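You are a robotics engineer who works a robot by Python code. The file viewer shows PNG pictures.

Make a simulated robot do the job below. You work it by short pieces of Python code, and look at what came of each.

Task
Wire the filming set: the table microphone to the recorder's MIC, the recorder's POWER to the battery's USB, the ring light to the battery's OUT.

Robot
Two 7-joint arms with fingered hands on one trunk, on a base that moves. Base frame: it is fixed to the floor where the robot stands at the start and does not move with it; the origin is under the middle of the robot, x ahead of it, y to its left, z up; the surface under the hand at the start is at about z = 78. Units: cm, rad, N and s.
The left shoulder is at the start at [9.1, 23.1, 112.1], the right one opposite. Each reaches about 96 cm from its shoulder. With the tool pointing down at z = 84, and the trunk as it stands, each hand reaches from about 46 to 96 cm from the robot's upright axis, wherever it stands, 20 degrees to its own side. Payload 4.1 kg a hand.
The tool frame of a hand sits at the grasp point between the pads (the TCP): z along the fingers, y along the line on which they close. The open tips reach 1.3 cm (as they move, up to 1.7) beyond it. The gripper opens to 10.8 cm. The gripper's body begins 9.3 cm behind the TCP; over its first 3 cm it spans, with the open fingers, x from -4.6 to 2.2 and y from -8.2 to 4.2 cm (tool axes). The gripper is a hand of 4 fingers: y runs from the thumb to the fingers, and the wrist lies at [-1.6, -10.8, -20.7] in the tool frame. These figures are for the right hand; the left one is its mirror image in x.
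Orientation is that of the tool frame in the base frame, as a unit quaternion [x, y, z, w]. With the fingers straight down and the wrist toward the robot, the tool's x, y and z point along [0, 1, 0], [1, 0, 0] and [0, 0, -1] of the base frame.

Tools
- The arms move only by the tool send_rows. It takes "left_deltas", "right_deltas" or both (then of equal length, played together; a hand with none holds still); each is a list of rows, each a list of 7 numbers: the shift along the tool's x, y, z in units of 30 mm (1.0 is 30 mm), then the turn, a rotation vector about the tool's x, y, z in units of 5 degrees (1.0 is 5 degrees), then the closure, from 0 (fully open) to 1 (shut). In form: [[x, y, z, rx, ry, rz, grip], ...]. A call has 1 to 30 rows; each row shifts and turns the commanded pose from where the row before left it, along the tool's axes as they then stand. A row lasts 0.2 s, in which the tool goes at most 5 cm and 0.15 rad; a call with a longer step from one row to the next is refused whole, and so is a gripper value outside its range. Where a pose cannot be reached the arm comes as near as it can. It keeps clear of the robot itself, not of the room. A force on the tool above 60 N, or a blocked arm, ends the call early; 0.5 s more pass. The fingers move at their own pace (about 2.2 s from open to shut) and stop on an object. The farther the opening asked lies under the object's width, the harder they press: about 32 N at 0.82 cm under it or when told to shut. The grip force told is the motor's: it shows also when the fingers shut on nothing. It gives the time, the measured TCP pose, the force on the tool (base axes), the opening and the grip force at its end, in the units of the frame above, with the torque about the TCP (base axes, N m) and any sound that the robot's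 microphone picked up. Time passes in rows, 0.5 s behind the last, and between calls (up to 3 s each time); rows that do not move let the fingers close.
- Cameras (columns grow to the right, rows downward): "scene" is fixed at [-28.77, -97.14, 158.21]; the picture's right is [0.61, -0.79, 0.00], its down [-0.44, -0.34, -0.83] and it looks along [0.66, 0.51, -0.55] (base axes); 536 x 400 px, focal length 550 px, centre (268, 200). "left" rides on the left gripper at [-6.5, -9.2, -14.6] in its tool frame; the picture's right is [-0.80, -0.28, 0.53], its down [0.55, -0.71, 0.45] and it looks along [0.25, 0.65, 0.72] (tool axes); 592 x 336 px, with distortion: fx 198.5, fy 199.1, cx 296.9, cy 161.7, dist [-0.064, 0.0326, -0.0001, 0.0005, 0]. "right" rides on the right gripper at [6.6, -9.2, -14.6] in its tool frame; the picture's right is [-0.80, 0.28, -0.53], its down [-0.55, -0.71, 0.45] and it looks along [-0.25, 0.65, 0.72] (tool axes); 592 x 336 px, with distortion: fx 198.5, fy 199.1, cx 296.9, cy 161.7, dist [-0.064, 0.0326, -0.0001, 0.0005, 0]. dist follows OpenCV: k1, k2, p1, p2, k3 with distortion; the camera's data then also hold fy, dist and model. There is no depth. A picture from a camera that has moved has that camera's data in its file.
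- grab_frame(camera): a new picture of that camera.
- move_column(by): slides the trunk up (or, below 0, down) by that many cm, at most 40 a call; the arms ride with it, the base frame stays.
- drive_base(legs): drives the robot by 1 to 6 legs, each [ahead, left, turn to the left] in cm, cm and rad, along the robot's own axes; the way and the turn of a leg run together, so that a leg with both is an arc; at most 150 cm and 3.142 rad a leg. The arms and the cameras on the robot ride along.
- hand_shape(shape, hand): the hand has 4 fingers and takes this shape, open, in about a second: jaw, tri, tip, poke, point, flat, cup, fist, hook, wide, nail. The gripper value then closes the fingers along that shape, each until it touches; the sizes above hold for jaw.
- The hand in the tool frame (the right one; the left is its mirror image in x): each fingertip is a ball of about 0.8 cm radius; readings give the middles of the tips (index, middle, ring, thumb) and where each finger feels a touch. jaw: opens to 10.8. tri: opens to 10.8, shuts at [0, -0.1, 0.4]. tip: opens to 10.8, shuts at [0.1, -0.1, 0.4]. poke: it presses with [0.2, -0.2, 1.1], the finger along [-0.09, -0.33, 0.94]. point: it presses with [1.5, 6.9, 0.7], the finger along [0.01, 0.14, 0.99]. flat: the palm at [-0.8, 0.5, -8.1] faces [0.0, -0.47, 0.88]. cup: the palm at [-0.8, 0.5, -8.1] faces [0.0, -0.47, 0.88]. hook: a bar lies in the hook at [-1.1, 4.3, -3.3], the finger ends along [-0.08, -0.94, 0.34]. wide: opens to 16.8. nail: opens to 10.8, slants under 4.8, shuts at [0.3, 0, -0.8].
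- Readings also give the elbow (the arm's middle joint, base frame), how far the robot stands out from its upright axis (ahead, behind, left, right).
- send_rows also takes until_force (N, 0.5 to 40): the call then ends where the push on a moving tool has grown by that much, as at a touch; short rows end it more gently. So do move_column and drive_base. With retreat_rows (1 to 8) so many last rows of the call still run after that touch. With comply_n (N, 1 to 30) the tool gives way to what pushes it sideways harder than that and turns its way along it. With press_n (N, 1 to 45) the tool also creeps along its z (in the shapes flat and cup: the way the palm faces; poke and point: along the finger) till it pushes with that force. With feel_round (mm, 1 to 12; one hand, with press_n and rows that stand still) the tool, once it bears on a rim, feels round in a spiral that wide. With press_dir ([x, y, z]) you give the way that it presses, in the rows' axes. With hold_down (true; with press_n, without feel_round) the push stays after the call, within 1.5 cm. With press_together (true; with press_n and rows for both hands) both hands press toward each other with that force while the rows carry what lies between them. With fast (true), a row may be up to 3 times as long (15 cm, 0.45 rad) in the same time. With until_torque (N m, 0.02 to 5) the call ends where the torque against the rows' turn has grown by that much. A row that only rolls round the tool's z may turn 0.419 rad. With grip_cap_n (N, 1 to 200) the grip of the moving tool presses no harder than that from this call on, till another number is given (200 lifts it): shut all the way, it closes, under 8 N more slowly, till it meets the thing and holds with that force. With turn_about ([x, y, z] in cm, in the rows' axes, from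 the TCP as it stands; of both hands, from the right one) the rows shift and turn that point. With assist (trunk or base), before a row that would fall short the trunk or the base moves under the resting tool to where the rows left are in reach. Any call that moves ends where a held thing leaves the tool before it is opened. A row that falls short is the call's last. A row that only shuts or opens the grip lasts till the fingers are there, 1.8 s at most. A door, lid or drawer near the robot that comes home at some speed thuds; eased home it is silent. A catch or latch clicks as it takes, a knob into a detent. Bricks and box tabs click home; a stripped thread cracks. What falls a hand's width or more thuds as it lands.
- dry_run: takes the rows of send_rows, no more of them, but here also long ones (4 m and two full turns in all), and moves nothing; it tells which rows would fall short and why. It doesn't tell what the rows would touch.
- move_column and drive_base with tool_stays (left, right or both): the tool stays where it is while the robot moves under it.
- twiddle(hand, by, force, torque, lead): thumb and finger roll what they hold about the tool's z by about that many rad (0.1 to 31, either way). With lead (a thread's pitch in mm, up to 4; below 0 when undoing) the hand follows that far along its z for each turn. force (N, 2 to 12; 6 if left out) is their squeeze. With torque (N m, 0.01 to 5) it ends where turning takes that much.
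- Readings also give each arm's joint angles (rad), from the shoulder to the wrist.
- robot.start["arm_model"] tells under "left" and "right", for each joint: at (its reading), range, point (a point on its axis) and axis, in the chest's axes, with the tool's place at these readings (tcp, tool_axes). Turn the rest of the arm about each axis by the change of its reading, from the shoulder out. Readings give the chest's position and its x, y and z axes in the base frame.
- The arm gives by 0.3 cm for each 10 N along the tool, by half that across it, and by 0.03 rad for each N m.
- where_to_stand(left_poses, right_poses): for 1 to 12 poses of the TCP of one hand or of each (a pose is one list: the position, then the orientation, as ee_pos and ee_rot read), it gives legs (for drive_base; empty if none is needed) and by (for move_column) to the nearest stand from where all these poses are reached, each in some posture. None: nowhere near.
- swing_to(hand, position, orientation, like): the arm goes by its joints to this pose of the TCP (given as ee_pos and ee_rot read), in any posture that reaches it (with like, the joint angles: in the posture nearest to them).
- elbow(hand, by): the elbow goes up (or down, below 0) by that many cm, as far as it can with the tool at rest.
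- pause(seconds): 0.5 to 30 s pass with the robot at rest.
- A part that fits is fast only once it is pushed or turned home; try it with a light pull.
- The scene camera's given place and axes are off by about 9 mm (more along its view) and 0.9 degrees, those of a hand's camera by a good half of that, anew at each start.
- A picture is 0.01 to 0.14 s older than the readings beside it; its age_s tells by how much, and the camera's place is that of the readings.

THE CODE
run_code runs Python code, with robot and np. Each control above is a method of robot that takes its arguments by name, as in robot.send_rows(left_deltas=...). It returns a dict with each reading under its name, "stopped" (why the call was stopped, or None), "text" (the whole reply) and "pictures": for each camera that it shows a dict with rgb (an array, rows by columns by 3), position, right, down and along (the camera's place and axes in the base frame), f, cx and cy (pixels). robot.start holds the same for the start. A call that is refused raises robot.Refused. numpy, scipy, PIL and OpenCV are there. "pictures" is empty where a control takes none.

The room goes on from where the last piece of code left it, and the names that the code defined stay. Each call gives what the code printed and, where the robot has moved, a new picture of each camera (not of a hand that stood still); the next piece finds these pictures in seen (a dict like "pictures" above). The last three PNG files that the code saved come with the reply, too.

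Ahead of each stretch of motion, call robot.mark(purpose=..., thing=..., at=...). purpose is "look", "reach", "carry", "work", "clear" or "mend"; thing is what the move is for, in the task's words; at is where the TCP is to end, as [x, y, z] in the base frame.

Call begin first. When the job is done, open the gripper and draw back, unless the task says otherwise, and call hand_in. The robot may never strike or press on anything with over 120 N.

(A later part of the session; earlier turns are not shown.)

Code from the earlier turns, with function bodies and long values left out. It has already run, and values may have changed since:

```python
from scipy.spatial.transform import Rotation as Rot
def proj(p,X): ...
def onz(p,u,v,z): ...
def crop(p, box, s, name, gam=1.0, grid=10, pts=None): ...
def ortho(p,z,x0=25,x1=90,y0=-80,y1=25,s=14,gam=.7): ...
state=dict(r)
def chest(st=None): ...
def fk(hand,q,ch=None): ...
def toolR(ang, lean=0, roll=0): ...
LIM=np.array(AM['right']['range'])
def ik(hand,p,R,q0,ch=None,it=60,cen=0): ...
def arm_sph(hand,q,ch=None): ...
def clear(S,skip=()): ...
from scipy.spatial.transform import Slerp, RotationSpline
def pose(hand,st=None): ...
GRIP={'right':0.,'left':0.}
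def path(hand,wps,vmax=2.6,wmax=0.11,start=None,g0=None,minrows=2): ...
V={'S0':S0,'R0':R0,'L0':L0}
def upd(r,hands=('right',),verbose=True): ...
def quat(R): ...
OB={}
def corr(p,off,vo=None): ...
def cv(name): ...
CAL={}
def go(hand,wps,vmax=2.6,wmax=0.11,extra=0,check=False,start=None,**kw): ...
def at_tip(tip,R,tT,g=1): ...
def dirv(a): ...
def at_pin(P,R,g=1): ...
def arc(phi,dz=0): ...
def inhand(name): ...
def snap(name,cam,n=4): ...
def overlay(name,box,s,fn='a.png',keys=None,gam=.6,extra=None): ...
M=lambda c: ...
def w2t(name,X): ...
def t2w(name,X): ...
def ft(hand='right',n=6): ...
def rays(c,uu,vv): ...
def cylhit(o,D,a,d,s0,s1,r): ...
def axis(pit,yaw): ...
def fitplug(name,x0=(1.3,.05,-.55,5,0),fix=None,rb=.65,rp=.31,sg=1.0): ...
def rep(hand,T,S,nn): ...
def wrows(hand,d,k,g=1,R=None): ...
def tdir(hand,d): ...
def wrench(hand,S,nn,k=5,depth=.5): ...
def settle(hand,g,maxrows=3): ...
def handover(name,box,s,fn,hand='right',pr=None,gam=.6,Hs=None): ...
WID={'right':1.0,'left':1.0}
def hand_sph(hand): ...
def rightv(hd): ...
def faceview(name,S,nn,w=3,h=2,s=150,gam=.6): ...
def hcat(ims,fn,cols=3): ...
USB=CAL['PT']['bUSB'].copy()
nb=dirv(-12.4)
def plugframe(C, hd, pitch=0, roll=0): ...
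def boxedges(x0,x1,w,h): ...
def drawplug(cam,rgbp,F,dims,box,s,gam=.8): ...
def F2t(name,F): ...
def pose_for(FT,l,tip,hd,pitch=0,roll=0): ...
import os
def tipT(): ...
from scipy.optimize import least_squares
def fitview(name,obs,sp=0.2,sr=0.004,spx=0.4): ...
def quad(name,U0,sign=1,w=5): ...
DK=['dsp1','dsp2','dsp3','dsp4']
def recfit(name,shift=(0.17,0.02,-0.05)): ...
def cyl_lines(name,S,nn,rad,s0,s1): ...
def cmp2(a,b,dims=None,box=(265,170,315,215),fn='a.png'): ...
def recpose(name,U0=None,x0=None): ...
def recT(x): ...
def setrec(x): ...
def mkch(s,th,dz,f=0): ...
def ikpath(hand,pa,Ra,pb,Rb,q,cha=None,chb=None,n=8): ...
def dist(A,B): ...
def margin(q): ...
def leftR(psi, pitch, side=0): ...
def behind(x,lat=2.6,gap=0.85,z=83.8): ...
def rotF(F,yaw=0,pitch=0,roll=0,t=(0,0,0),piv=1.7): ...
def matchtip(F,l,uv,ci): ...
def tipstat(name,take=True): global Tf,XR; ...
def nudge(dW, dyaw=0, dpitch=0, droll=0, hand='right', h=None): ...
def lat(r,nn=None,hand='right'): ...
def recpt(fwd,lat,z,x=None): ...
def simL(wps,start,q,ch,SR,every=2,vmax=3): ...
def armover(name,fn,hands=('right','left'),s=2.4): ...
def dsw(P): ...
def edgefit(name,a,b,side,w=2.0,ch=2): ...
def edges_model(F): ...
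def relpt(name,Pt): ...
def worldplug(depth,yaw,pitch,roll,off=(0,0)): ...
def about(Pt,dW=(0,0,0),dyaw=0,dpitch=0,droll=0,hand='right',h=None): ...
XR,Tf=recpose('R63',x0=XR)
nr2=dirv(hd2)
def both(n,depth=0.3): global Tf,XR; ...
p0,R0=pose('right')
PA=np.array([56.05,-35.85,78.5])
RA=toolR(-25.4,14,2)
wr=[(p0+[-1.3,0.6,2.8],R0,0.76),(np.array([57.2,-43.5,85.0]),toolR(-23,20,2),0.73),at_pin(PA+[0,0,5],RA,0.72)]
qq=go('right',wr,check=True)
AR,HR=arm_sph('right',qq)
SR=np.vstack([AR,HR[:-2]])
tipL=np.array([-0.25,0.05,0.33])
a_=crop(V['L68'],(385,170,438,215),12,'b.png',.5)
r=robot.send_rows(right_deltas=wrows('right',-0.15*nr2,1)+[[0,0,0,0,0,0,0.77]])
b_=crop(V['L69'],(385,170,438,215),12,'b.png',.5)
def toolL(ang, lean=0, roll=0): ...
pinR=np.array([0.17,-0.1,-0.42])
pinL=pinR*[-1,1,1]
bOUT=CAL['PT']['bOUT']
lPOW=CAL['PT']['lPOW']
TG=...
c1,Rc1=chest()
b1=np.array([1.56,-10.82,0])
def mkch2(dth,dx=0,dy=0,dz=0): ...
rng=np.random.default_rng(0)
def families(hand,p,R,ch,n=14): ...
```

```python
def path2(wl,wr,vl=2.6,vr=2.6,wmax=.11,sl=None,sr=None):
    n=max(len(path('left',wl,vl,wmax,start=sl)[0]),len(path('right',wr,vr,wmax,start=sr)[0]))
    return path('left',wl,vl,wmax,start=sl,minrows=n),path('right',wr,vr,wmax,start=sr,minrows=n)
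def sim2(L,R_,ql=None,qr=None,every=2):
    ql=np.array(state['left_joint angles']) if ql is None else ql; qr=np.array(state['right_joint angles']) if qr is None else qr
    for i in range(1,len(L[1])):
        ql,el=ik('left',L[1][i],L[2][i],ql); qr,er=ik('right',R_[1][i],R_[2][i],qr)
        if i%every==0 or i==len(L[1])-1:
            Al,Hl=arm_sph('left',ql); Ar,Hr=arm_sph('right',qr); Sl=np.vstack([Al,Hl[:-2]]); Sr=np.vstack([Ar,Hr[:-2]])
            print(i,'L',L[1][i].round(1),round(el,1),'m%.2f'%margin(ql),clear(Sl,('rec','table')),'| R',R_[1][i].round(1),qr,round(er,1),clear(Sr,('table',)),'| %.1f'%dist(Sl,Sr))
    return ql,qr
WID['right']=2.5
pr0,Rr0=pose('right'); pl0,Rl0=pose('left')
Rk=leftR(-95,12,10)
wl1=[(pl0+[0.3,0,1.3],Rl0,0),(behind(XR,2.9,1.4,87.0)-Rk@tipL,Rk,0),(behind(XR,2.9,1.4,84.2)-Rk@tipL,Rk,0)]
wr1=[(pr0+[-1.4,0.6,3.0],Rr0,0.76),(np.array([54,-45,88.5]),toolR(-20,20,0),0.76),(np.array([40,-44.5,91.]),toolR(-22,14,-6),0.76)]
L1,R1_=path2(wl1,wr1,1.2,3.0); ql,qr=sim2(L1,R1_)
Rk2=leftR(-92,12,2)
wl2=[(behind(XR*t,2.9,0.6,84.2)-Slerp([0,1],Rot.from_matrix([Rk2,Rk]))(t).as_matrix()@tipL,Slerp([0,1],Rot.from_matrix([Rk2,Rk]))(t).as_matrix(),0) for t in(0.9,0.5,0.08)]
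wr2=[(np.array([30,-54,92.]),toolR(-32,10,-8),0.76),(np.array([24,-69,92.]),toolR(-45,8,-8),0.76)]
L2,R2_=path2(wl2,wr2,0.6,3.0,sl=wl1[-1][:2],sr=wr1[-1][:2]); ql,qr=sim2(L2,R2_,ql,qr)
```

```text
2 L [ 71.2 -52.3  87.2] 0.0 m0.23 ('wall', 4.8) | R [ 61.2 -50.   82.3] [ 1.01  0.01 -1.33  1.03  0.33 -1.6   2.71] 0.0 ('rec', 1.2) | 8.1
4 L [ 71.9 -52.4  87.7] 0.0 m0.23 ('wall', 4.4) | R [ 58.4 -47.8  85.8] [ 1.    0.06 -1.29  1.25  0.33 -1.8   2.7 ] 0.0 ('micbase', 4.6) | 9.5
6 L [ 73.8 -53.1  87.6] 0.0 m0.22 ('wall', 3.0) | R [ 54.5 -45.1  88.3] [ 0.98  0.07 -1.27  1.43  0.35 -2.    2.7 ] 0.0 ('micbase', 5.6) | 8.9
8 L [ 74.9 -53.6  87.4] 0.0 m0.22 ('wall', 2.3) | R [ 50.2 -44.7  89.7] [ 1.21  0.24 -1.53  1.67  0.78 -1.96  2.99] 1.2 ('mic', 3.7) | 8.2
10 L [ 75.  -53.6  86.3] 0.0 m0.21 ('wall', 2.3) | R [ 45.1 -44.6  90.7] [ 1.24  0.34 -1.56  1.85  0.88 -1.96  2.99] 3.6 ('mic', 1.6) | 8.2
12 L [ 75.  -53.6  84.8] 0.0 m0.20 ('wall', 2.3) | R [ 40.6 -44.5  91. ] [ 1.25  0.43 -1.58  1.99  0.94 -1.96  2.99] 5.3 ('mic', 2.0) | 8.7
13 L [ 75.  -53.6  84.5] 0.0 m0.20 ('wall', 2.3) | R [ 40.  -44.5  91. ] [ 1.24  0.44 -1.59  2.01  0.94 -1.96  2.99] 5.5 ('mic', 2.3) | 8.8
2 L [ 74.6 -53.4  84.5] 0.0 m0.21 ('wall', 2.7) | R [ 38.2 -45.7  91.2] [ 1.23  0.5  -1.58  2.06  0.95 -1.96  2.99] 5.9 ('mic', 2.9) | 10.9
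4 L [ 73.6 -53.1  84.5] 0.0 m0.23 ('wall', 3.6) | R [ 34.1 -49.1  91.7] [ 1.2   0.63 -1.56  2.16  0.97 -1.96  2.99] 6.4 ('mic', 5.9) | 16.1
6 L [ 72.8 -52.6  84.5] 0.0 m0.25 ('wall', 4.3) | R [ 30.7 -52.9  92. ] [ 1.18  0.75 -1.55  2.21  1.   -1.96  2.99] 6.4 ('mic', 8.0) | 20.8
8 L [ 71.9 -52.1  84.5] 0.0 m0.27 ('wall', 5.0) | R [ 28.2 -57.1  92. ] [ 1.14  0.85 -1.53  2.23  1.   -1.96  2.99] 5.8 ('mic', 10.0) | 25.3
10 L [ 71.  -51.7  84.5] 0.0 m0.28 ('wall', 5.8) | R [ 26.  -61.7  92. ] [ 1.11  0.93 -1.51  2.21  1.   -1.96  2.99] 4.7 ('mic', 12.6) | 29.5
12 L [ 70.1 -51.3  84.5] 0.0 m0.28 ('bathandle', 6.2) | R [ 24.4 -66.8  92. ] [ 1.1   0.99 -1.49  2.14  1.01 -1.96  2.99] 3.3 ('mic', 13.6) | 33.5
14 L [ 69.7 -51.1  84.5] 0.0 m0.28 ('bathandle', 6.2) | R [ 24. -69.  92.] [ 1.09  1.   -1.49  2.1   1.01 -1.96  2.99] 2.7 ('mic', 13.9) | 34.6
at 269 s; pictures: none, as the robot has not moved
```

```python
wr1=[(pr0+[-1.4,0.6,3.0],Rr0,0.76),(np.array([54,-45.5,89.]),toolR(-12,28,4),0.76),(np.array([40,-45.5,93.]),toolR(0,32,8),0.76)]
L1,R1_=path2(wl1,wr1,1.2,3.0); ql,qr=sim2(L1,R1_)
wr2=[(np.array([31,-55,94.]),toolR(-10,32,8),0.76),(np.array([25,-70,94.]),toolR(-28,28,8),0.76)]
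L2,R2_=path2(wl2,wr2,0.6,3.0,sl=wl1[-1][:2],sr=wr1[-1][:2]); ql,qr=sim2(L2,R2_,ql,qr); print(fk('right',qr)[2][[3,5]])
```

```text
2 L [ 71.2 -52.3  87.2] 0.0 m0.23 ('wall', 4.8) | R [ 61.2 -50.   82.3] [ 1.01  0.01 -1.33  1.03  0.33 -1.6   2.71] 0.0 ('rec', 1.2) | 8.2
4 L [ 71.9 -52.4  87.7] 0.0 m0.23 ('wall', 4.4) | R [ 58.3 -47.9  86. ] [ 0.98  0.11 -1.31  1.33  0.29 -1.76  2.71] 0.0 ('micbase', 4.4) | 11.4
6 L [ 73.8 -53.1  87.6] 0.0 m0.22 ('wall', 3.0) | R [ 54.4 -45.5  88.8] [ 0.93  0.19 -1.3   1.6   0.25 -1.87  2.71] 0.0 ('mic', 4.3) | 11.7
8 L [ 74.9 -53.6  87.4] 0.0 m0.22 ('wall', 2.3) | R [ 50.1 -45.5  90.7] [ 0.88  0.3  -1.3   1.84  0.22 -1.92  2.69] 0.0 ('mic', 2.6) | 12.8
10 L [ 75.  -53.6  86.3] 0.0 m0.21 ('wall', 2.3) | R [ 45.  -45.5  92.2] [ 0.82  0.42 -1.31  2.07  0.19 -1.94  2.67] 0.0 ('mic', 1.5) | 16.0
12 L [ 75.  -53.6  84.8] 0.0 m0.20 ('wall', 2.3) | R [ 40.6 -45.5  92.9] [ 0.76  0.52 -1.33  2.23  0.14 -1.93  2.66] 0.0 ('mic', 3.8) | 19.2
13 L [ 75.  -53.6  84.5] 0.0 m0.20 ('wall', 2.3) | R [ 40.  -45.5  93. ] [ 0.75  0.53 -1.33  2.25  0.13 -1.93  2.66] 0.0 ('mic', 4.3) | 19.6
2 L [ 74.6 -53.4  84.5] 0.0 m0.21 ('wall', 2.7) | R [ 38.4 -46.8  93.2] [ 0.73  0.57 -1.32  2.29  0.13 -1.94  2.67] 0.0 ('mic', 5.2) | 21.4
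4 L [ 73.6 -53.1  84.5] 0.0 m0.23 ('wall', 3.6) | R [ 34.6 -50.3  93.7] [ 0.68  0.68 -1.29  2.38  0.12 -1.96  2.69] 0.0 ('mic', 7.5) | 25.7
6 L [ 72.8 -52.6  84.5] 0.0 m0.25 ('wall', 4.3) | R [ 31.5 -54.2  94. ] [ 0.62  0.79 -1.24  2.42  0.13 -1.93  2.71] 0.0 ('mic', 10.2) | 29.7
8 L [ 71.9 -52.1  84.5] 0.0 m0.27 ('wall', 5.0) | R [ 29.1 -58.4  94. ] [ 0.58  0.88 -1.17  2.43  0.18 -1.9   2.73] 0.0 ('mic', 11.7) | 33.2
10 L [ 71.  -51.7  84.5] 0.0 m0.28 ('wall', 5.8) | R [ 27. -63.  94.] [ 0.55  0.97 -1.09  2.4   0.25 -1.87  2.74] 0.0 ('mic', 14.0) | 36.5
12 L [ 70.1 -51.3  84.5] 0.0 m0.28 ('bathandle', 6.2) | R [ 25.5 -67.9  94. ] [ 0.54  1.04 -1.01  2.34  0.33 -1.82  2.75] 0.0 ('micbase', 16.6) | 39.6
14 L [ 69.7 -51.1  84.5] 0.0 m0.28 ('bathandle', 6.2) | R [ 25. -70.  94.] [ 0.54  1.06 -0.98  2.31  0.37 -1.81  2.75] 0.0 ('micbase', 17.4) | 40.9
[[-13.12 -68.38 111.26]
 [ 19.05 -57.45 112.85]]
at 269 s; pictures: none, as the robot has not moved
```

```python
wr1=[(pr0+[-1.4,0.6,3.0],Rr0,0.76),(np.array([54,-44,89.]),toolR(-10,28,4),0.76),(np.array([40,-43.3,93.]),toolR(2,34,8),0.76)]
L1,R1_=path2(wl1,wr1,1.2,3.0); ql,qr=sim2(L1,R1_,every=3)
robot.mark(purpose='mend',thing="recorder, to put it back where it stood",at=list(map(float,wl1[-1][0])))
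r=robot.send_rows(left_deltas=L1[0],right_deltas=R1_[0]); GRIP['right']=0.76; upd(r,('left','right'))
snap('L70','left',5); snap('S70','scene',5); snap('R70','right',4)
crop(V['S70'],(300,130,470,290),7,'a.png',.7)
```

```text
3 L [ 71.4 -52.3  87.7] 0.0 m0.23 ('wall', 4.6) | R [ 59.9 -49.1  84.3] [ 1.    0.06 -1.31  1.19  0.31 -1.68  2.71] 0.0 ('rec', 2.7) | 9.4
6 L [ 73.8 -53.1  87.6] 0.0 m0.22 ('wall', 3.0) | R [ 54.7 -44.2  88.6] [ 0.93  0.17 -1.32  1.6   0.25 -1.87  2.7 ] 0.0 ('mic', 5.5) | 11.3
9 L [ 75.  -53.6  87. ] 0.0 m0.22 ('wall', 2.3) | R [ 47.9 -43.5  91.4] [ 0.85  0.33 -1.33  1.96  0.18 -1.93  2.69] 0.0 ('mic', 3.5) | 14.2
12 L [ 75.  -53.6  84.8] 0.0 m0.20 ('wall', 2.3) | R [ 40.6 -43.3  92.9] [ 0.76  0.49 -1.37  2.24  0.09 -1.93  2.68] 0.0 ('mic', 5.3) | 18.8
13 L [ 75.  -53.6  84.5] 0.0 m0.20 ('wall', 2.3) | R [ 40.  -43.3  93. ] [ 0.75  0.51 -1.38  2.26  0.08 -1.93  2.68] 0.0 ('mic', 5.7) | 19.2
t 273.0 stopped: None
left pos [ 75.03 -53.57  84.05] head -3.0 x [ 0.98 -0.05  0.17] z [ 0.15 -0.22 -0.96] F [1.5, -1.1, 2.5] T [0.11, 0.04, -0.01] w 0.0 ff 0.2
   q [ 1.46  0.36 -2.31  0.56 -2.66 -0.48 -1.68] ('wall', 4.1) ('rec', -0.2) elbow [54.22, -20.55, 122.7] tips [-0.23, -0.04, 0.3] [-0.68, -0.3, -4.47]
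right pos [ 39.77 -43.09  93.07] head -3.2 x [ 0.83 -0.05  0.55] z [ 0.55  0.13 -0.82] F [1.6, -0.8, -0.4] T [0.0, 0.01, -0.01] w 2.49 ff 0.0
   q [ 0.75  0.49 -1.38  2.28  0.07 -1.96  2.68] ('mic', 18.7) ('mic', 6.2) elbow [5.97, -60.59, 102.63] tips [0.21, 2.03, -0.8] [-0.03, -2.13, -0.85]
   | left_touch: [-, -, -, [-0.65, -2.41, -2.21]]
   | left joints allow a turn about the tool's z of: [0.175, -2.094]
   | right joints allow a turn about the tool's z of: [0.175, -4.538]
at 273 s; pictures: scene, right, left, a.png
```

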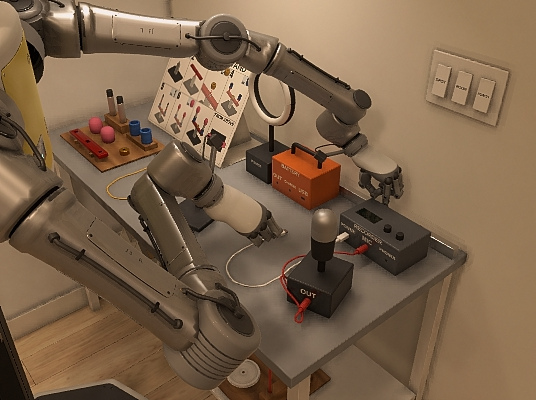

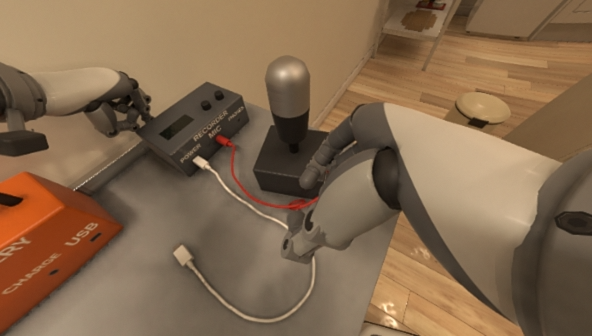

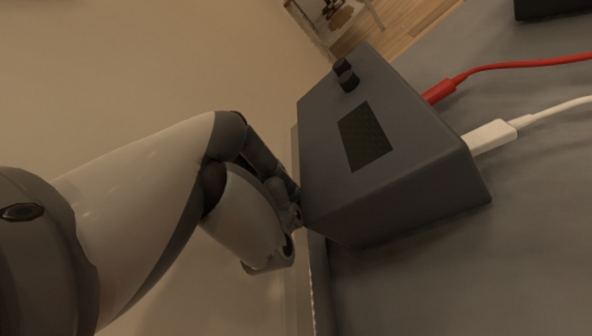

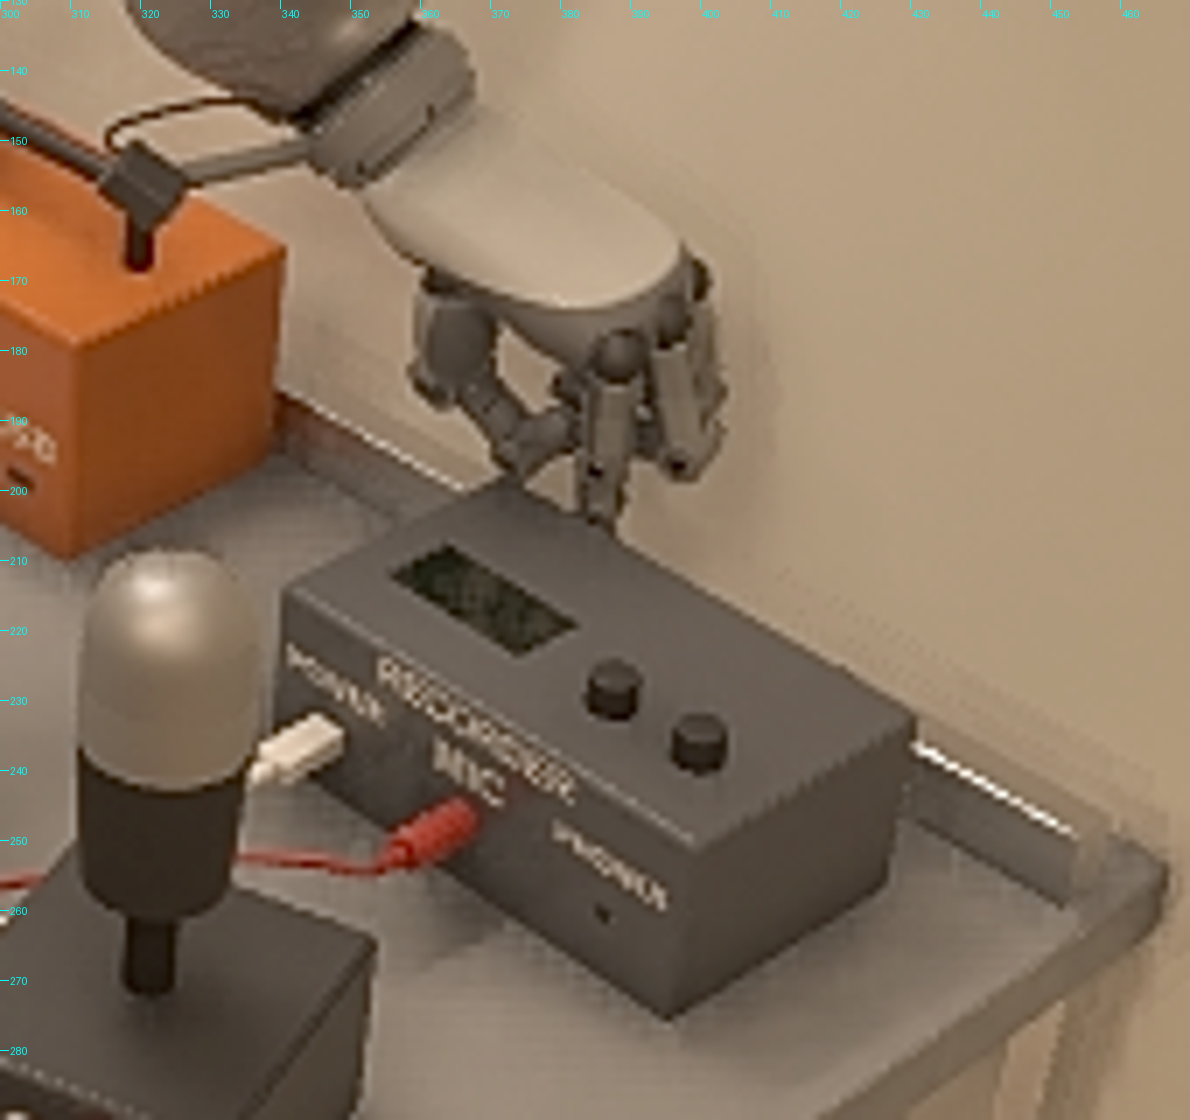

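```python
wl2=[(behind(XR*t,2.9,g_,84.45)-Slerp([0,1],Rot.from_matrix([Rk2,Rk]))(t).as_matrix()@tipL,Slerp([0,1],Rot.from_matrix([Rk2,Rk]))(t).as_matrix(),0) for t,g_ in((0.97,1.1),(0.5,0.6),(0.08,0.55))]
wr2=[(np.array([30,-54,93.]),toolR(-8,32,8),0.76),(np.array([22,-73,87.]),toolR(-28,28,8),0.76)]
L2,R2_=path2(wl2,wr2,0.55,3.2); ql,qr=sim2(L2,R2_,every=4)
robot.mark(purpose='mend',thing="recorder, drawn back to where it stood",at=list(map(float,wl2[-1][0])))
r=robot.send_rows(left_deltas=L2[0],right_deltas=R2_[0]); upd(r,('left','right'))
snap('L71','left',5); snap('S71','scene',5)
overlay('S71',(280,150,460,300),7,'a.png',keys=['rFTL','rFTR','rBTR','rBTL','rFBR','rPHO','rMIC','rPOW']+DK)
```

```text
4 L [ 74.3 -53.3  84.8] 0.0 m0.22 ('wall', 2.9) | R [ 34.3 -48.4  93.1] [ 0.67  0.66 -1.34  2.39  0.06 -1.95  2.7 ] 0.0 ('mic', 8.3) | 25.4
8 L [ 72.6 -52.4  84.8] 0.0 m0.26 ('wall', 4.4) | R [ 28.4 -56.8  92.8] [ 0.57  0.9  -1.24  2.45  0.11 -1.86  2.73] 0.0 ('mic', 12.8) | 33.5
12 L [ 70.8 -51.6  84.8] 0.0 m0.28 ('wall', 5.9) | R [ 24.  -66.   90.1] [ 0.48  1.07 -1.13  2.34  0.2  -1.7   2.77] 0.0 ('micbase', 15.6) | 41.9
16 L [ 69.7 -51.1  84.8] 0.0 m0.29 ('bathandle', 6.4) | R [ 22. -73.  87.] [ 0.45  1.12 -1.08  2.18  0.26 -1.57  2.79] 0.0 ('micbase', 18.2) | 46.0
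t 276.7 stopped: None
left pos [ 69.88 -51.03  84.62] head -1.9 x [ 1.   -0.03  0.05] z [ 0.04 -0.21 -0.98] F [5.5, 1.6, 0.7] T [-0.01, 0.04, -0.03] w 0.0 ff 0.0
   q [ 1.54  0.5  -2.27  0.9  -2.55 -0.37 -1.76] ('ring', 6.3) ('rec', -0.8) elbow [56.92, -18.07, 127.52] tips [-0.31, -0.15, 0.36] [-0.64, -0.42, -4.36]
right pos [ 22.23 -73.14  86.82] head -32.1 x [ 0.75 -0.47  0.47] z [ 0.47 -0.11 -0.87] F [-0.7, -0.5, 0.6] T [-0.01, 0.02, 0.04] w 2.49 ff 0.1
   q [ 0.35  1.05 -0.93  2.17  0.21 -1.61  2.67] ('table', 20.0) ('micbase', 18.1) elbow [-17.95, -65.65, 108.29] tips [0.21, 2.03, -0.8] [-0.03, -2.13, -0.85]
   | left_touch: [[-0.95, 0.19, -0.92], -, -, -]
   | left joints allow a turn about the tool's z of: [0.524, -2.443]
   | right joints allow a turn about the tool's z of: [0.698, -1.571]
at 277 s; pictures: scene, right, left, a.png
```

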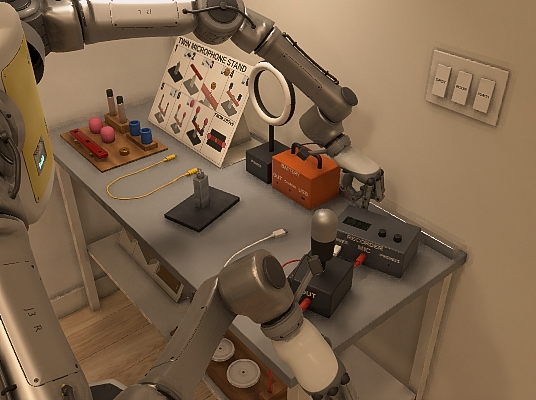

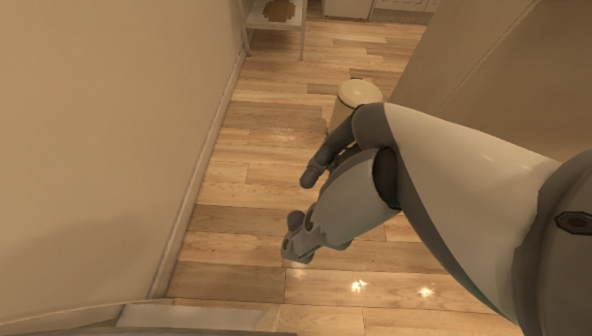

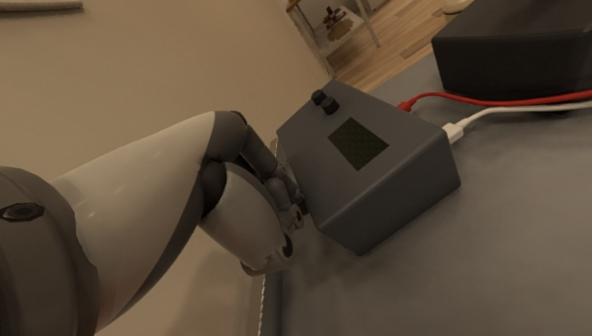

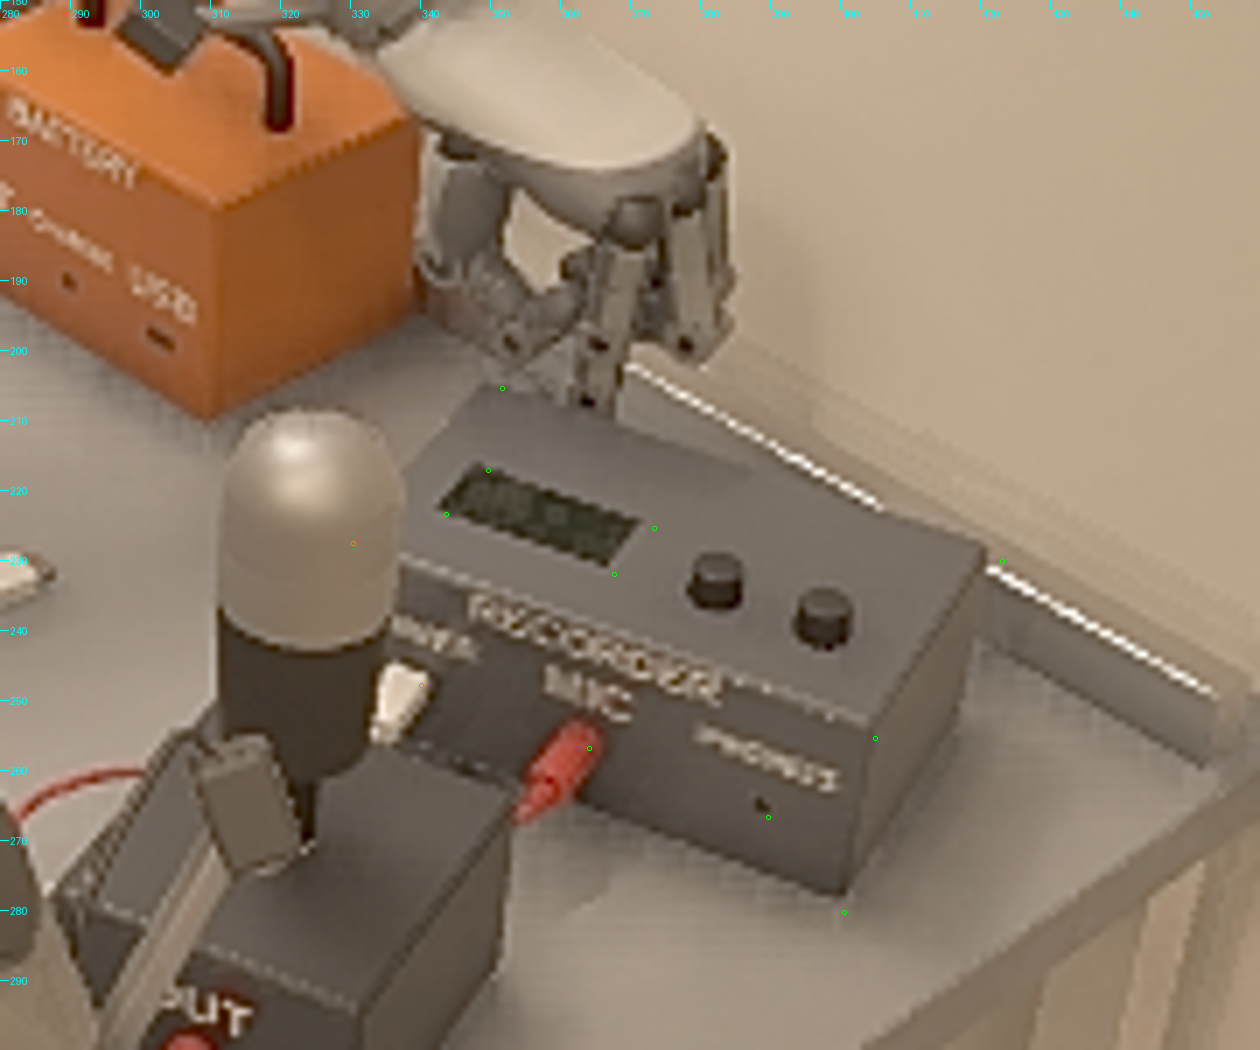

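```python
XRf=np.array([0.45,0.5,0,np.radians(0.5),0,0]); setrec(XRf)
ortho(cv('R70'),78.9,40,75,-50,-20,32,0.9).save('a.png')
pl0,Rl0=pose('left'); ql0=np.array(state['left_joint angles'])
Pl=np.array([65.,-49.,100.]); Rl=leftR(-85,15,0)
wl=[(pl0+[0.6,0,2.5],Rl0,0),(Pl,Rl,0)]
AR,HR=arm_sph('right',state['right_joint angles']); SR=np.vstack([AR,HR[:-2]])
qa=simL(wl,(pl0,Rl0),ql0,None,SR,every=3)
RA=toolL(-25.4,21,2); PhA=PA+[0,0,9]-RA@pinL
cands=[]
for q0 in([1.1,0.35,-1.4,1.4,-2.3,1.7,-0.15],[1.4,0.4,-1.9,1.4,-2.0,1.4,0.],[1.6,0.3,-2.2,1.4,-1.8,1.3,0.1]):
    qb,e=ik('left',PhA,RA,q0); print('target',qb,e); cands.append(qb)
    for t in np.linspace(0,1,6):
        qq=qa*(1-t)+qb*t; tp,tR,pts,_=fk('left',qq); A,H=arm_sph('left',qq); print('  ',round(t,2),tp.round(1),clear(A),clear(H[:-2]),'arms %.1f'%dist(np.vstack([A,H[:-2]]),SR),pts[3].round())
```

```text
3 [ 70.3 -50.9  89.8] [ 1.64  0.55 -2.3   0.99 -2.53 -0.36 -1.71] 0.0 ('ring', 6.0) ('rec', 4.2) arms 46.8
6 [ 66.9 -49.6  97.9] [ 1.82  0.7  -2.28  1.31 -2.43 -0.2  -1.74] 0.0 ('ring', 8.5) ('wall', 9.7) arms 45.2
8 [ 65. -49. 100.] [ 1.86  0.75 -2.26  1.42 -2.4  -0.13 -1.77] 0.01 ('ring', 10.5) ('wall', 11.7) arms 43.5
target [ 1.17  0.54 -1.38  1.54 -2.24  1.95  0.01] 0.00011887904663268269
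   0.0 [ 65. -49. 100.] ('ring', 10.5) ('wall', 11.7) arms 43.5 [ 58. -12. 142.]
   0.2 [ 63.8 -50.8  95. ] ('ring', 14.6) ('rec', 9.3) arms 41.3 [ 59. -13. 137.]
   0.4 [ 62.5 -50.5  90.9] ('mic', 14.2) ('rec', 5.4) arms 35.6 [ 59. -13. 132.]
   0.6 [ 60.9 -47.7  87.9] ('mic', 10.8) ('rec', 2.4) arms 30.0 [ 59. -14. 126.]
   0.8 [ 58.8 -42.6  86.4] ('mic', 9.4) ('rec', 4.3) arms 25.5 [ 58. -13. 121.]
   1.0 [ 56.1 -35.8  87. ] ('mic', 8.6) ('table', 9.0) arms 22.4 [ 57. -13. 116.]
target [ 1.49  0.49 -1.86  1.5  -1.86  1.61  0.18] 0.01567906134929441
   0.0 [ 65. -49. 100.] ('ring', 10.5) ('wall', 11.7) arms 43.5 [ 58. -12. 142.]
   0.2 [ 64.4 -50.1  96. ] ('ring', 14.2) ('rec', 10.4) arms 42.4 [ 58. -13. 139.]
   0.4 [ 63.4 -49.3  92.2] ('ring', 15.8) ('rec', 6.8) arms 37.6 [ 58. -15. 136.]
   0.6 [ 61.8 -46.5  88.9] ('mic', 12.9) ('rec', 3.7) arms 32.2 [ 58. -16. 133.]
   0.8 [ 59.4 -41.7  86.9] ('mic', 10.5) ('rec', 5.0) arms 27.1 [ 57. -17. 130.]
   1.0 [ 56.1 -35.8  87. ] ('mic', 7.6) ('table', 9.0) arms 22.5 [ 57. -18. 126.]
target [ 1.67  0.4  -2.13  1.49 -1.65  1.38  0.22] 0.004682764631905818
   0.0 [ 65. -49. 100.] ('ring', 10.5) ('wall', 11.7) arms 43.5 [ 58. -12. 142.]
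   0.2 [ 64.  -49.9  96.4] ('ring', 14.2) ('rec', 10.8) arms 42.4 [ 57. -14. 140.]
   0.4 [ 62.8 -49.2  92.7] ('mic', 16.7) ('rec', 7.2) arms 37.9 [ 57. -16. 138.]
   0.6 [ 61.4 -46.4  89.4] ('mic', 13.2) ('rec', 4.1) arms 32.5 [ 56. -18. 136.]
   0.8 [ 59.2 -41.8  87.2] ('mic', 10.7) ('rec', 5.2) arms 27.3 [ 55. -20. 134.]
   1.0 [ 56.1 -35.8  87. ] ('mic', 7.4) ('table', 9.0) arms 22.4 [ 54. -22. 131.]
at 277 s; pictures: a.png
```

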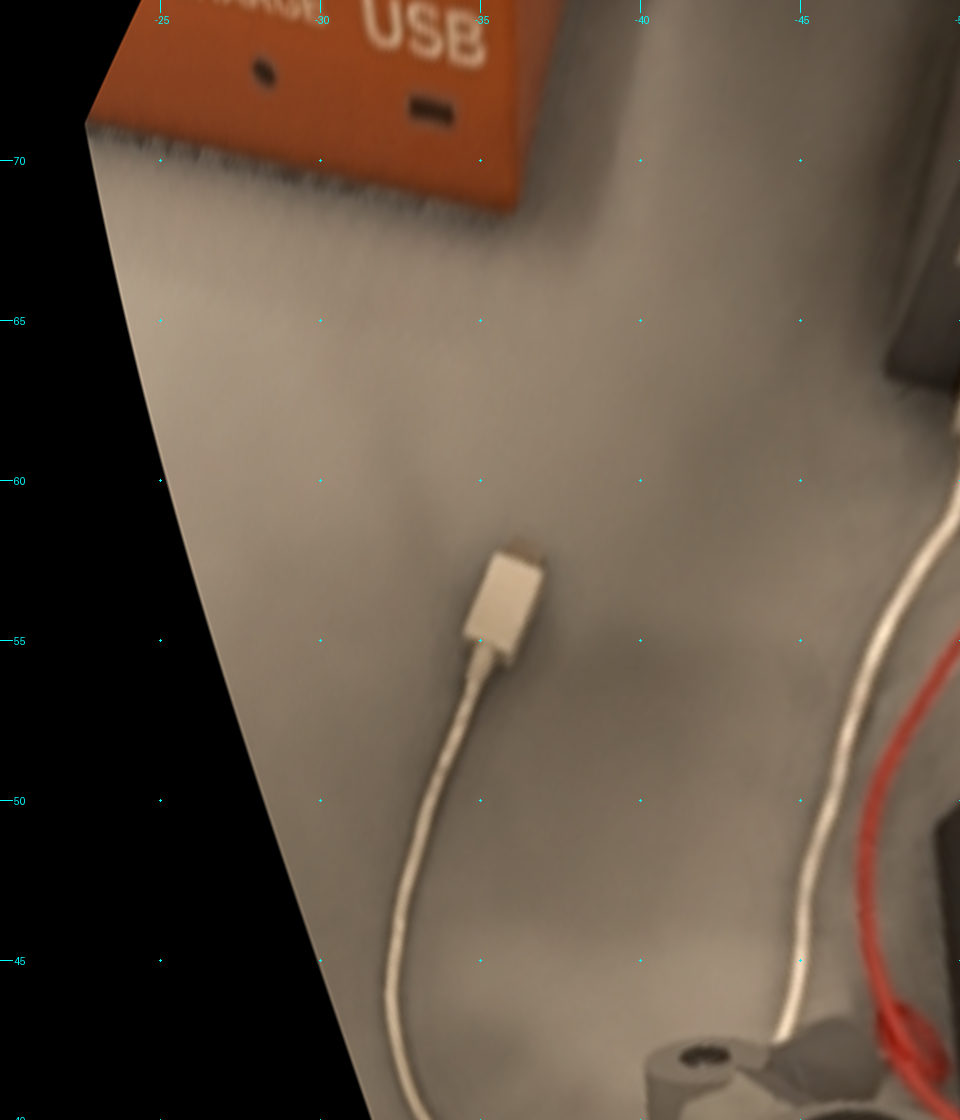

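```python
Pl=np.array([64.,-46.,100.]); Rl=leftR(-80,15,0)
wl=[(pl0+[0.6,0,2.8],Rl0,0),(Pl,Rl,0)]
qa=simL(wl,(pl0,Rl0),ql0,None,SR,every=4)
PhA=PA+[0,0,11]-RA@pinL; qb,e=ik('left',PhA,RA,cands[1]); print(qb,e)
for t in np.linspace(0,1,6):
    qq=qa*(1-t)+qb*t; tp,tR,pts,_=fk('left',qq); A,H=arm_sph('left',qq); print('  ',round(t,2),tp.round(1),clear(A),clear(H[:-2]))
robot.mark(purpose='clear',thing="recorder",at=list(map(float,Pl)))
r=go('left',wl,vmax=2.8)
if not r['stopped']:
    robot.mark(purpose='reach',thing="white cable's USB-A plug",at=list(map(float,PA-RA@pinL)))
    r=robot.swing_to(hand='left',position=list(map(float,PhA)),orientation=list(map(float,quat(RA))),like=list(map(float,qb))); upd(r,('left',))
    r=robot.hand_shape(shape='nail',hand='left'); upd(r,('left',)); GRIP['left']=0
snap('L72','left',6); snap('S72','scene',5)
overlay('L72',(0,0,592,336),2,'a.png')
```

```text
4 [ 69.9 -50.5  91.7] [ 1.68  0.59 -2.3   1.08 -2.5  -0.3  -1.72] 0.0 ('ring', 5.9) ('rec', 6.0) arms 47.1
8 [ 64.5 -46.3  99.6] [ 1.81  0.85 -2.16  1.54 -2.37  0.02 -1.85] 0.0 ('ring', 10.6) ('ring', 11.7) arms 43.6
9 [ 64. -46. 100.] [ 1.81  0.87 -2.14  1.57 -2.36  0.04 -1.86] 0.02 ('ring', 11.1) ('ring', 12.0) arms 43.2
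[ 1.52  0.52 -1.85  1.53 -1.84  1.62  0.18] 7.9309376453344e-05
   0.0 [ 64. -46. 100.] ('ring', 11.1) ('ring', 12.0)
   0.2 [ 63.4 -46.8  96.5] ('ring', 14.2) ('rec', 11.1)
   0.4 [ 62.4 -46.3  93.2] ('ring', 15.5) ('rec', 7.8)
   0.6 [ 61.  -44.2  90.4] ('mic', 14.4) ('rec', 6.1)
   0.8 [ 58.9 -40.5  88.8] ('mic', 11.8) ('bat', 7.1)
   1.0 [ 56.1 -35.8  89. ] ('mic', 9.0) ('rec', 10.4)
t 279.4 stopped: None
left pos [ 63.93 -46.03 100.09] head 10.3 x [ 0.98  0.18 -0.  ] z [ 0.04 -0.25 -0.97] F [-0.4, -0.5, 0.2] T [-0.02, -0.01, 0.02] w 0.0 ff 0.0
   q [ 1.81  0.89 -2.13  1.58 -2.38  0.06 -1.85] ('ring', 11.2) ('ring', 12.1) elbow [59.07, -6.5, 140.94] tips [-0.26, 0.03, 0.25] [-0.54, -0.31, -4.37]
   | left joints allow a turn about the tool's z of: [1.745, -6.109]
t 281.9 stopped: None
left pos [ 56.07 -35.84  89.03] head 155.1 x [-0.85  0.39 -0.36] z [ 0.31 -0.18 -0.93] F [0.1, 0.1, -0.3] T [0.02, 0.01, 0.02] w 0.0 ff 0.1
   q [ 1.52  0.52 -1.85  1.54 -1.85  1.62  0.18] ('mic', 9.2) ('rec', 10.8) elbow [56.75, -17.98, 128.08] tips [-0.26, 0.03, 0.25] [-0.54, -0.31, -4.37]
t 282.8 stopped: None
left pos [ 56.1  -35.86  89.03] head 155.1 x [-0.85  0.39 -0.36] z [ 0.31 -0.18 -0.93] F [0.1, -0.4, 0.1] T [0.01, 0.0, 0.01] w 10.32 ff 0.0
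   q [ 1.52  0.52 -1.85  1.54 -1.85  1.62  0.18] ('mic', 9.2) ('rec', 10.7) elbow [56.75, -17.98, 128.08] tips [0.0, 5.86, 0.4] [0.72, -5.78, 0.31]
at 283 s; pictures: scene, left, a.png
```

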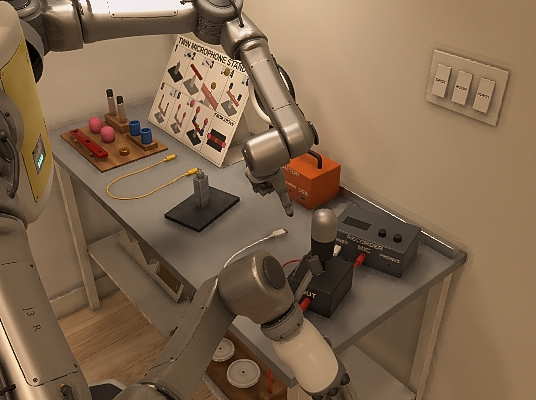

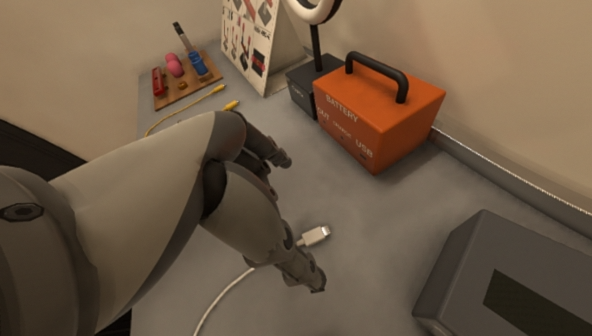

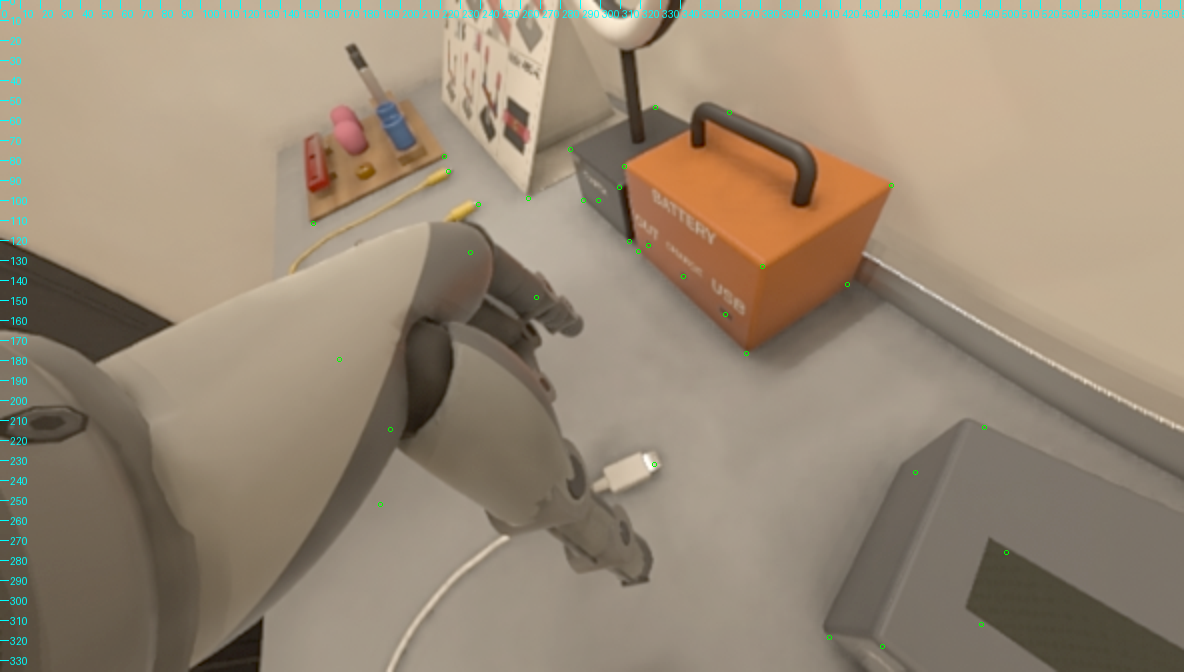

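```python
overlay('L72',(280,55,455,185),7,'a.png',gam=.7)
crop(V['L72'],(290,218,340,255),20,'b.png',.9)
print(CAL['camL'],CAL['camR']); print({k:list(v) for k,v in OB.items() if k[0]=='L'})
```

```text
[ 0.02 -0.34  0.11 -0.   -0.   -0.  ] [ 0.1   0.01  0.43  0.   -0.01  0.  ]
{'L0': ['bFTR', 'bFBR', 'bFTL', 'bFBL', 'bOUT', 'bCHG', 'bUSB', 'lFTL', 'lFBL', 'lFTR', 'lFBR', 'lPOW', 'pBR', 'cardF', 'y1tip', 'pBL', 'bBTL'], 'L1': ['bFTL', 'bFBL', 'bFTR', 'bFBR', 'bBTR', 'lFTL', 'lFBL', 'lFTR', 'lFBR', 'pBL', 'pBR', 'cardF', 'y1tip', 'rBBL', 'rBTL']}
at 283 s; pictures: a.png, b.png
```

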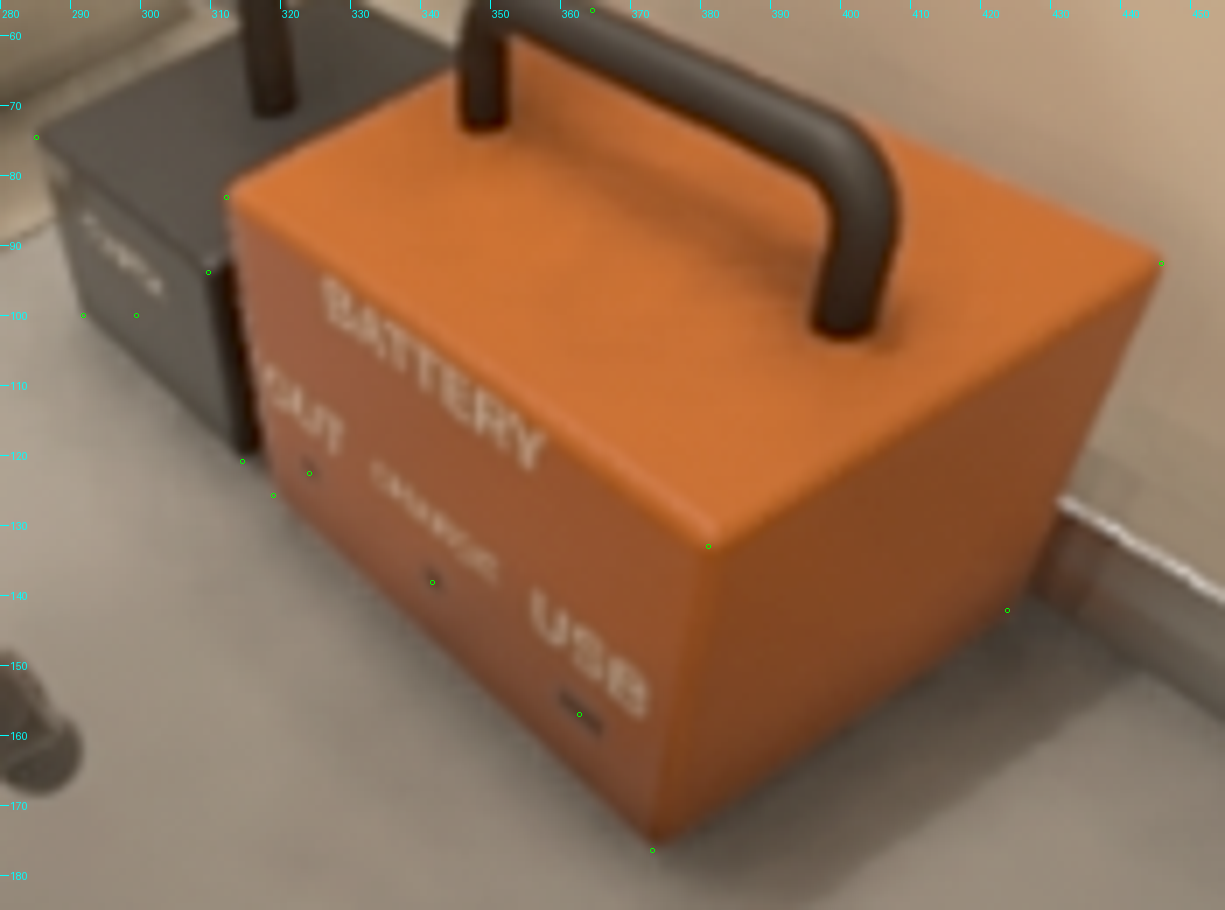

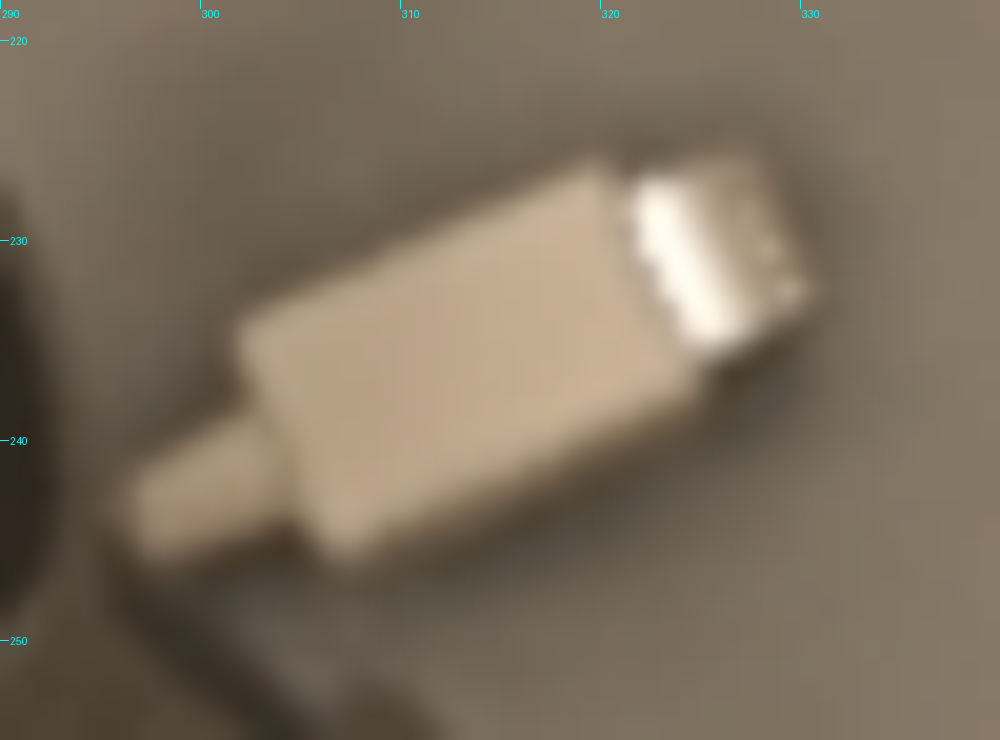

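```python
def recX(x): return recT(x)(np.array([CAL['PT'][k] for k in DK]))
LO={}
for k,x in(('L56',[3.15,-.27,0,np.radians(-17.8)]),('L70',[3.23,-.3,0,np.radians(-18.4)])):
    X=recX(np.array(x)); U=quad(k,proj(cv(k),X)); print(k,(U-proj(cv(k),X)).round(1).tolist()); LO[k]=(X,U)
X=recX(np.array([3.21,-.29,0,np.radians(-18.3)])); LO['L62']=(X[[0,3]],np.array([(358.2,196.8),(326.3,209.8)]))
b=cv('R33'); AC=np.array([onz(b,u,v,78.88) for u,v in [(194.8,302.3),(212.3,281),(238,303.7),(222,326.8)]])+[0.1,0.04,0]
LO['L72']=(np.vstack([[CAL['PT'][k] for k in('bUSB','bCHG','bOUT','bFBR','bBTR','bFTL','lFTL')],AC]),
           np.array([(362.8,156.7),(341.5,137.6),(324.2,121.7),(373.5,176),(446,92.5),(312.5,82.5),(285,74.5),(320,225.3),(325.3,237.3),(306.8,246.3),(301.5,234.3)]))
for k in('L0','L1'):
    ks=[q for q in OB[k] if q in CAL['PT']]; LO[k]=(np.array([CAL['PT'][q] for q in ks]),np.array([OB[k][q] for q in ks]))
def fitL():
    ks=list(LO)
    def res(x,det=False):
        out=[x[:6]/np.array([.3]*3+[.005]*3)];D={}
        for i,k in enumerate(ks):
            vo=x[6+6*i:12+6*i]; e=proj(corr(V[k],x[:6],vo),LO[k][0])-LO[k][1]; D[k]=e; out+=[e.ravel()/.45,vo/np.array([.08]*3+[.0015]*3)]
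        return D if det else np.concatenate(out)
    s=least_squares(res,np.r_[CAL['camL'],np.zeros(6*len(ks))],loss='soft_l1'); CAL['camL']=s.x[:6].copy()
    for i,k in enumerate(ks): CAL['v'+k]=s.x[6+6*i:12+6*i].copy(); print(k,'rms %.2f'%np.sqrt((res(s.x,True)[k]**2).mean()),CAL['v'+k][:3])
    print('camL',s.x[:3],np.degrees(s.x[3:6]),'sd',np.sqrt(np.diag(np.linalg.pinv(s.jac.T@s.jac)))[:3])
fitL()
c=cv('L72'); C=np.array([onz(c,u,v,78.88) for u,v in LO['L72'][1][-4:]]); print(C.mean(0),AC.mean(0)); d=C[0]+C[1]-C[2]-C[3]; print(np.degrees(np.arctan2(d[1],d[0])))
hcat([faceview('R70',USB,nb,1.5,1,190),faceview('L72',USB,nb,1.5,1,190)],'a.png',2)
```

```text
L56 [[0.4, 0.0], [0.1, -0.3], [0.2, -0.1], [0.4, 0.1]]
L70 [[2.0, 2.9], [1.2, 1.6], [0.7, 1.6], [1.2, 2.7]]
L56 rms 0.13 [ 0.02  0.02 -0.02]
L70 rms 0.11 [-0.02 -0.07  0.01]
L62 rms 0.16 [-0.02 -0.04  0.02]
L72 rms 0.58 [-0.14 -0.09  0.02]
L0 rms 0.35 [-0.01 -0.03  0.  ]
L1 rms 0.33 [ 0.05  0.01 -0.03]
camL [-0.07 -0.5   0.15] [-0.21 -0.13 -0.17] sd [0.07 0.08 0.07]
[ 56.24 -35.74  78.88] [ 56.15 -35.77  78.88]
-20.532734927706766
at 283 s; pictures: a.png
```

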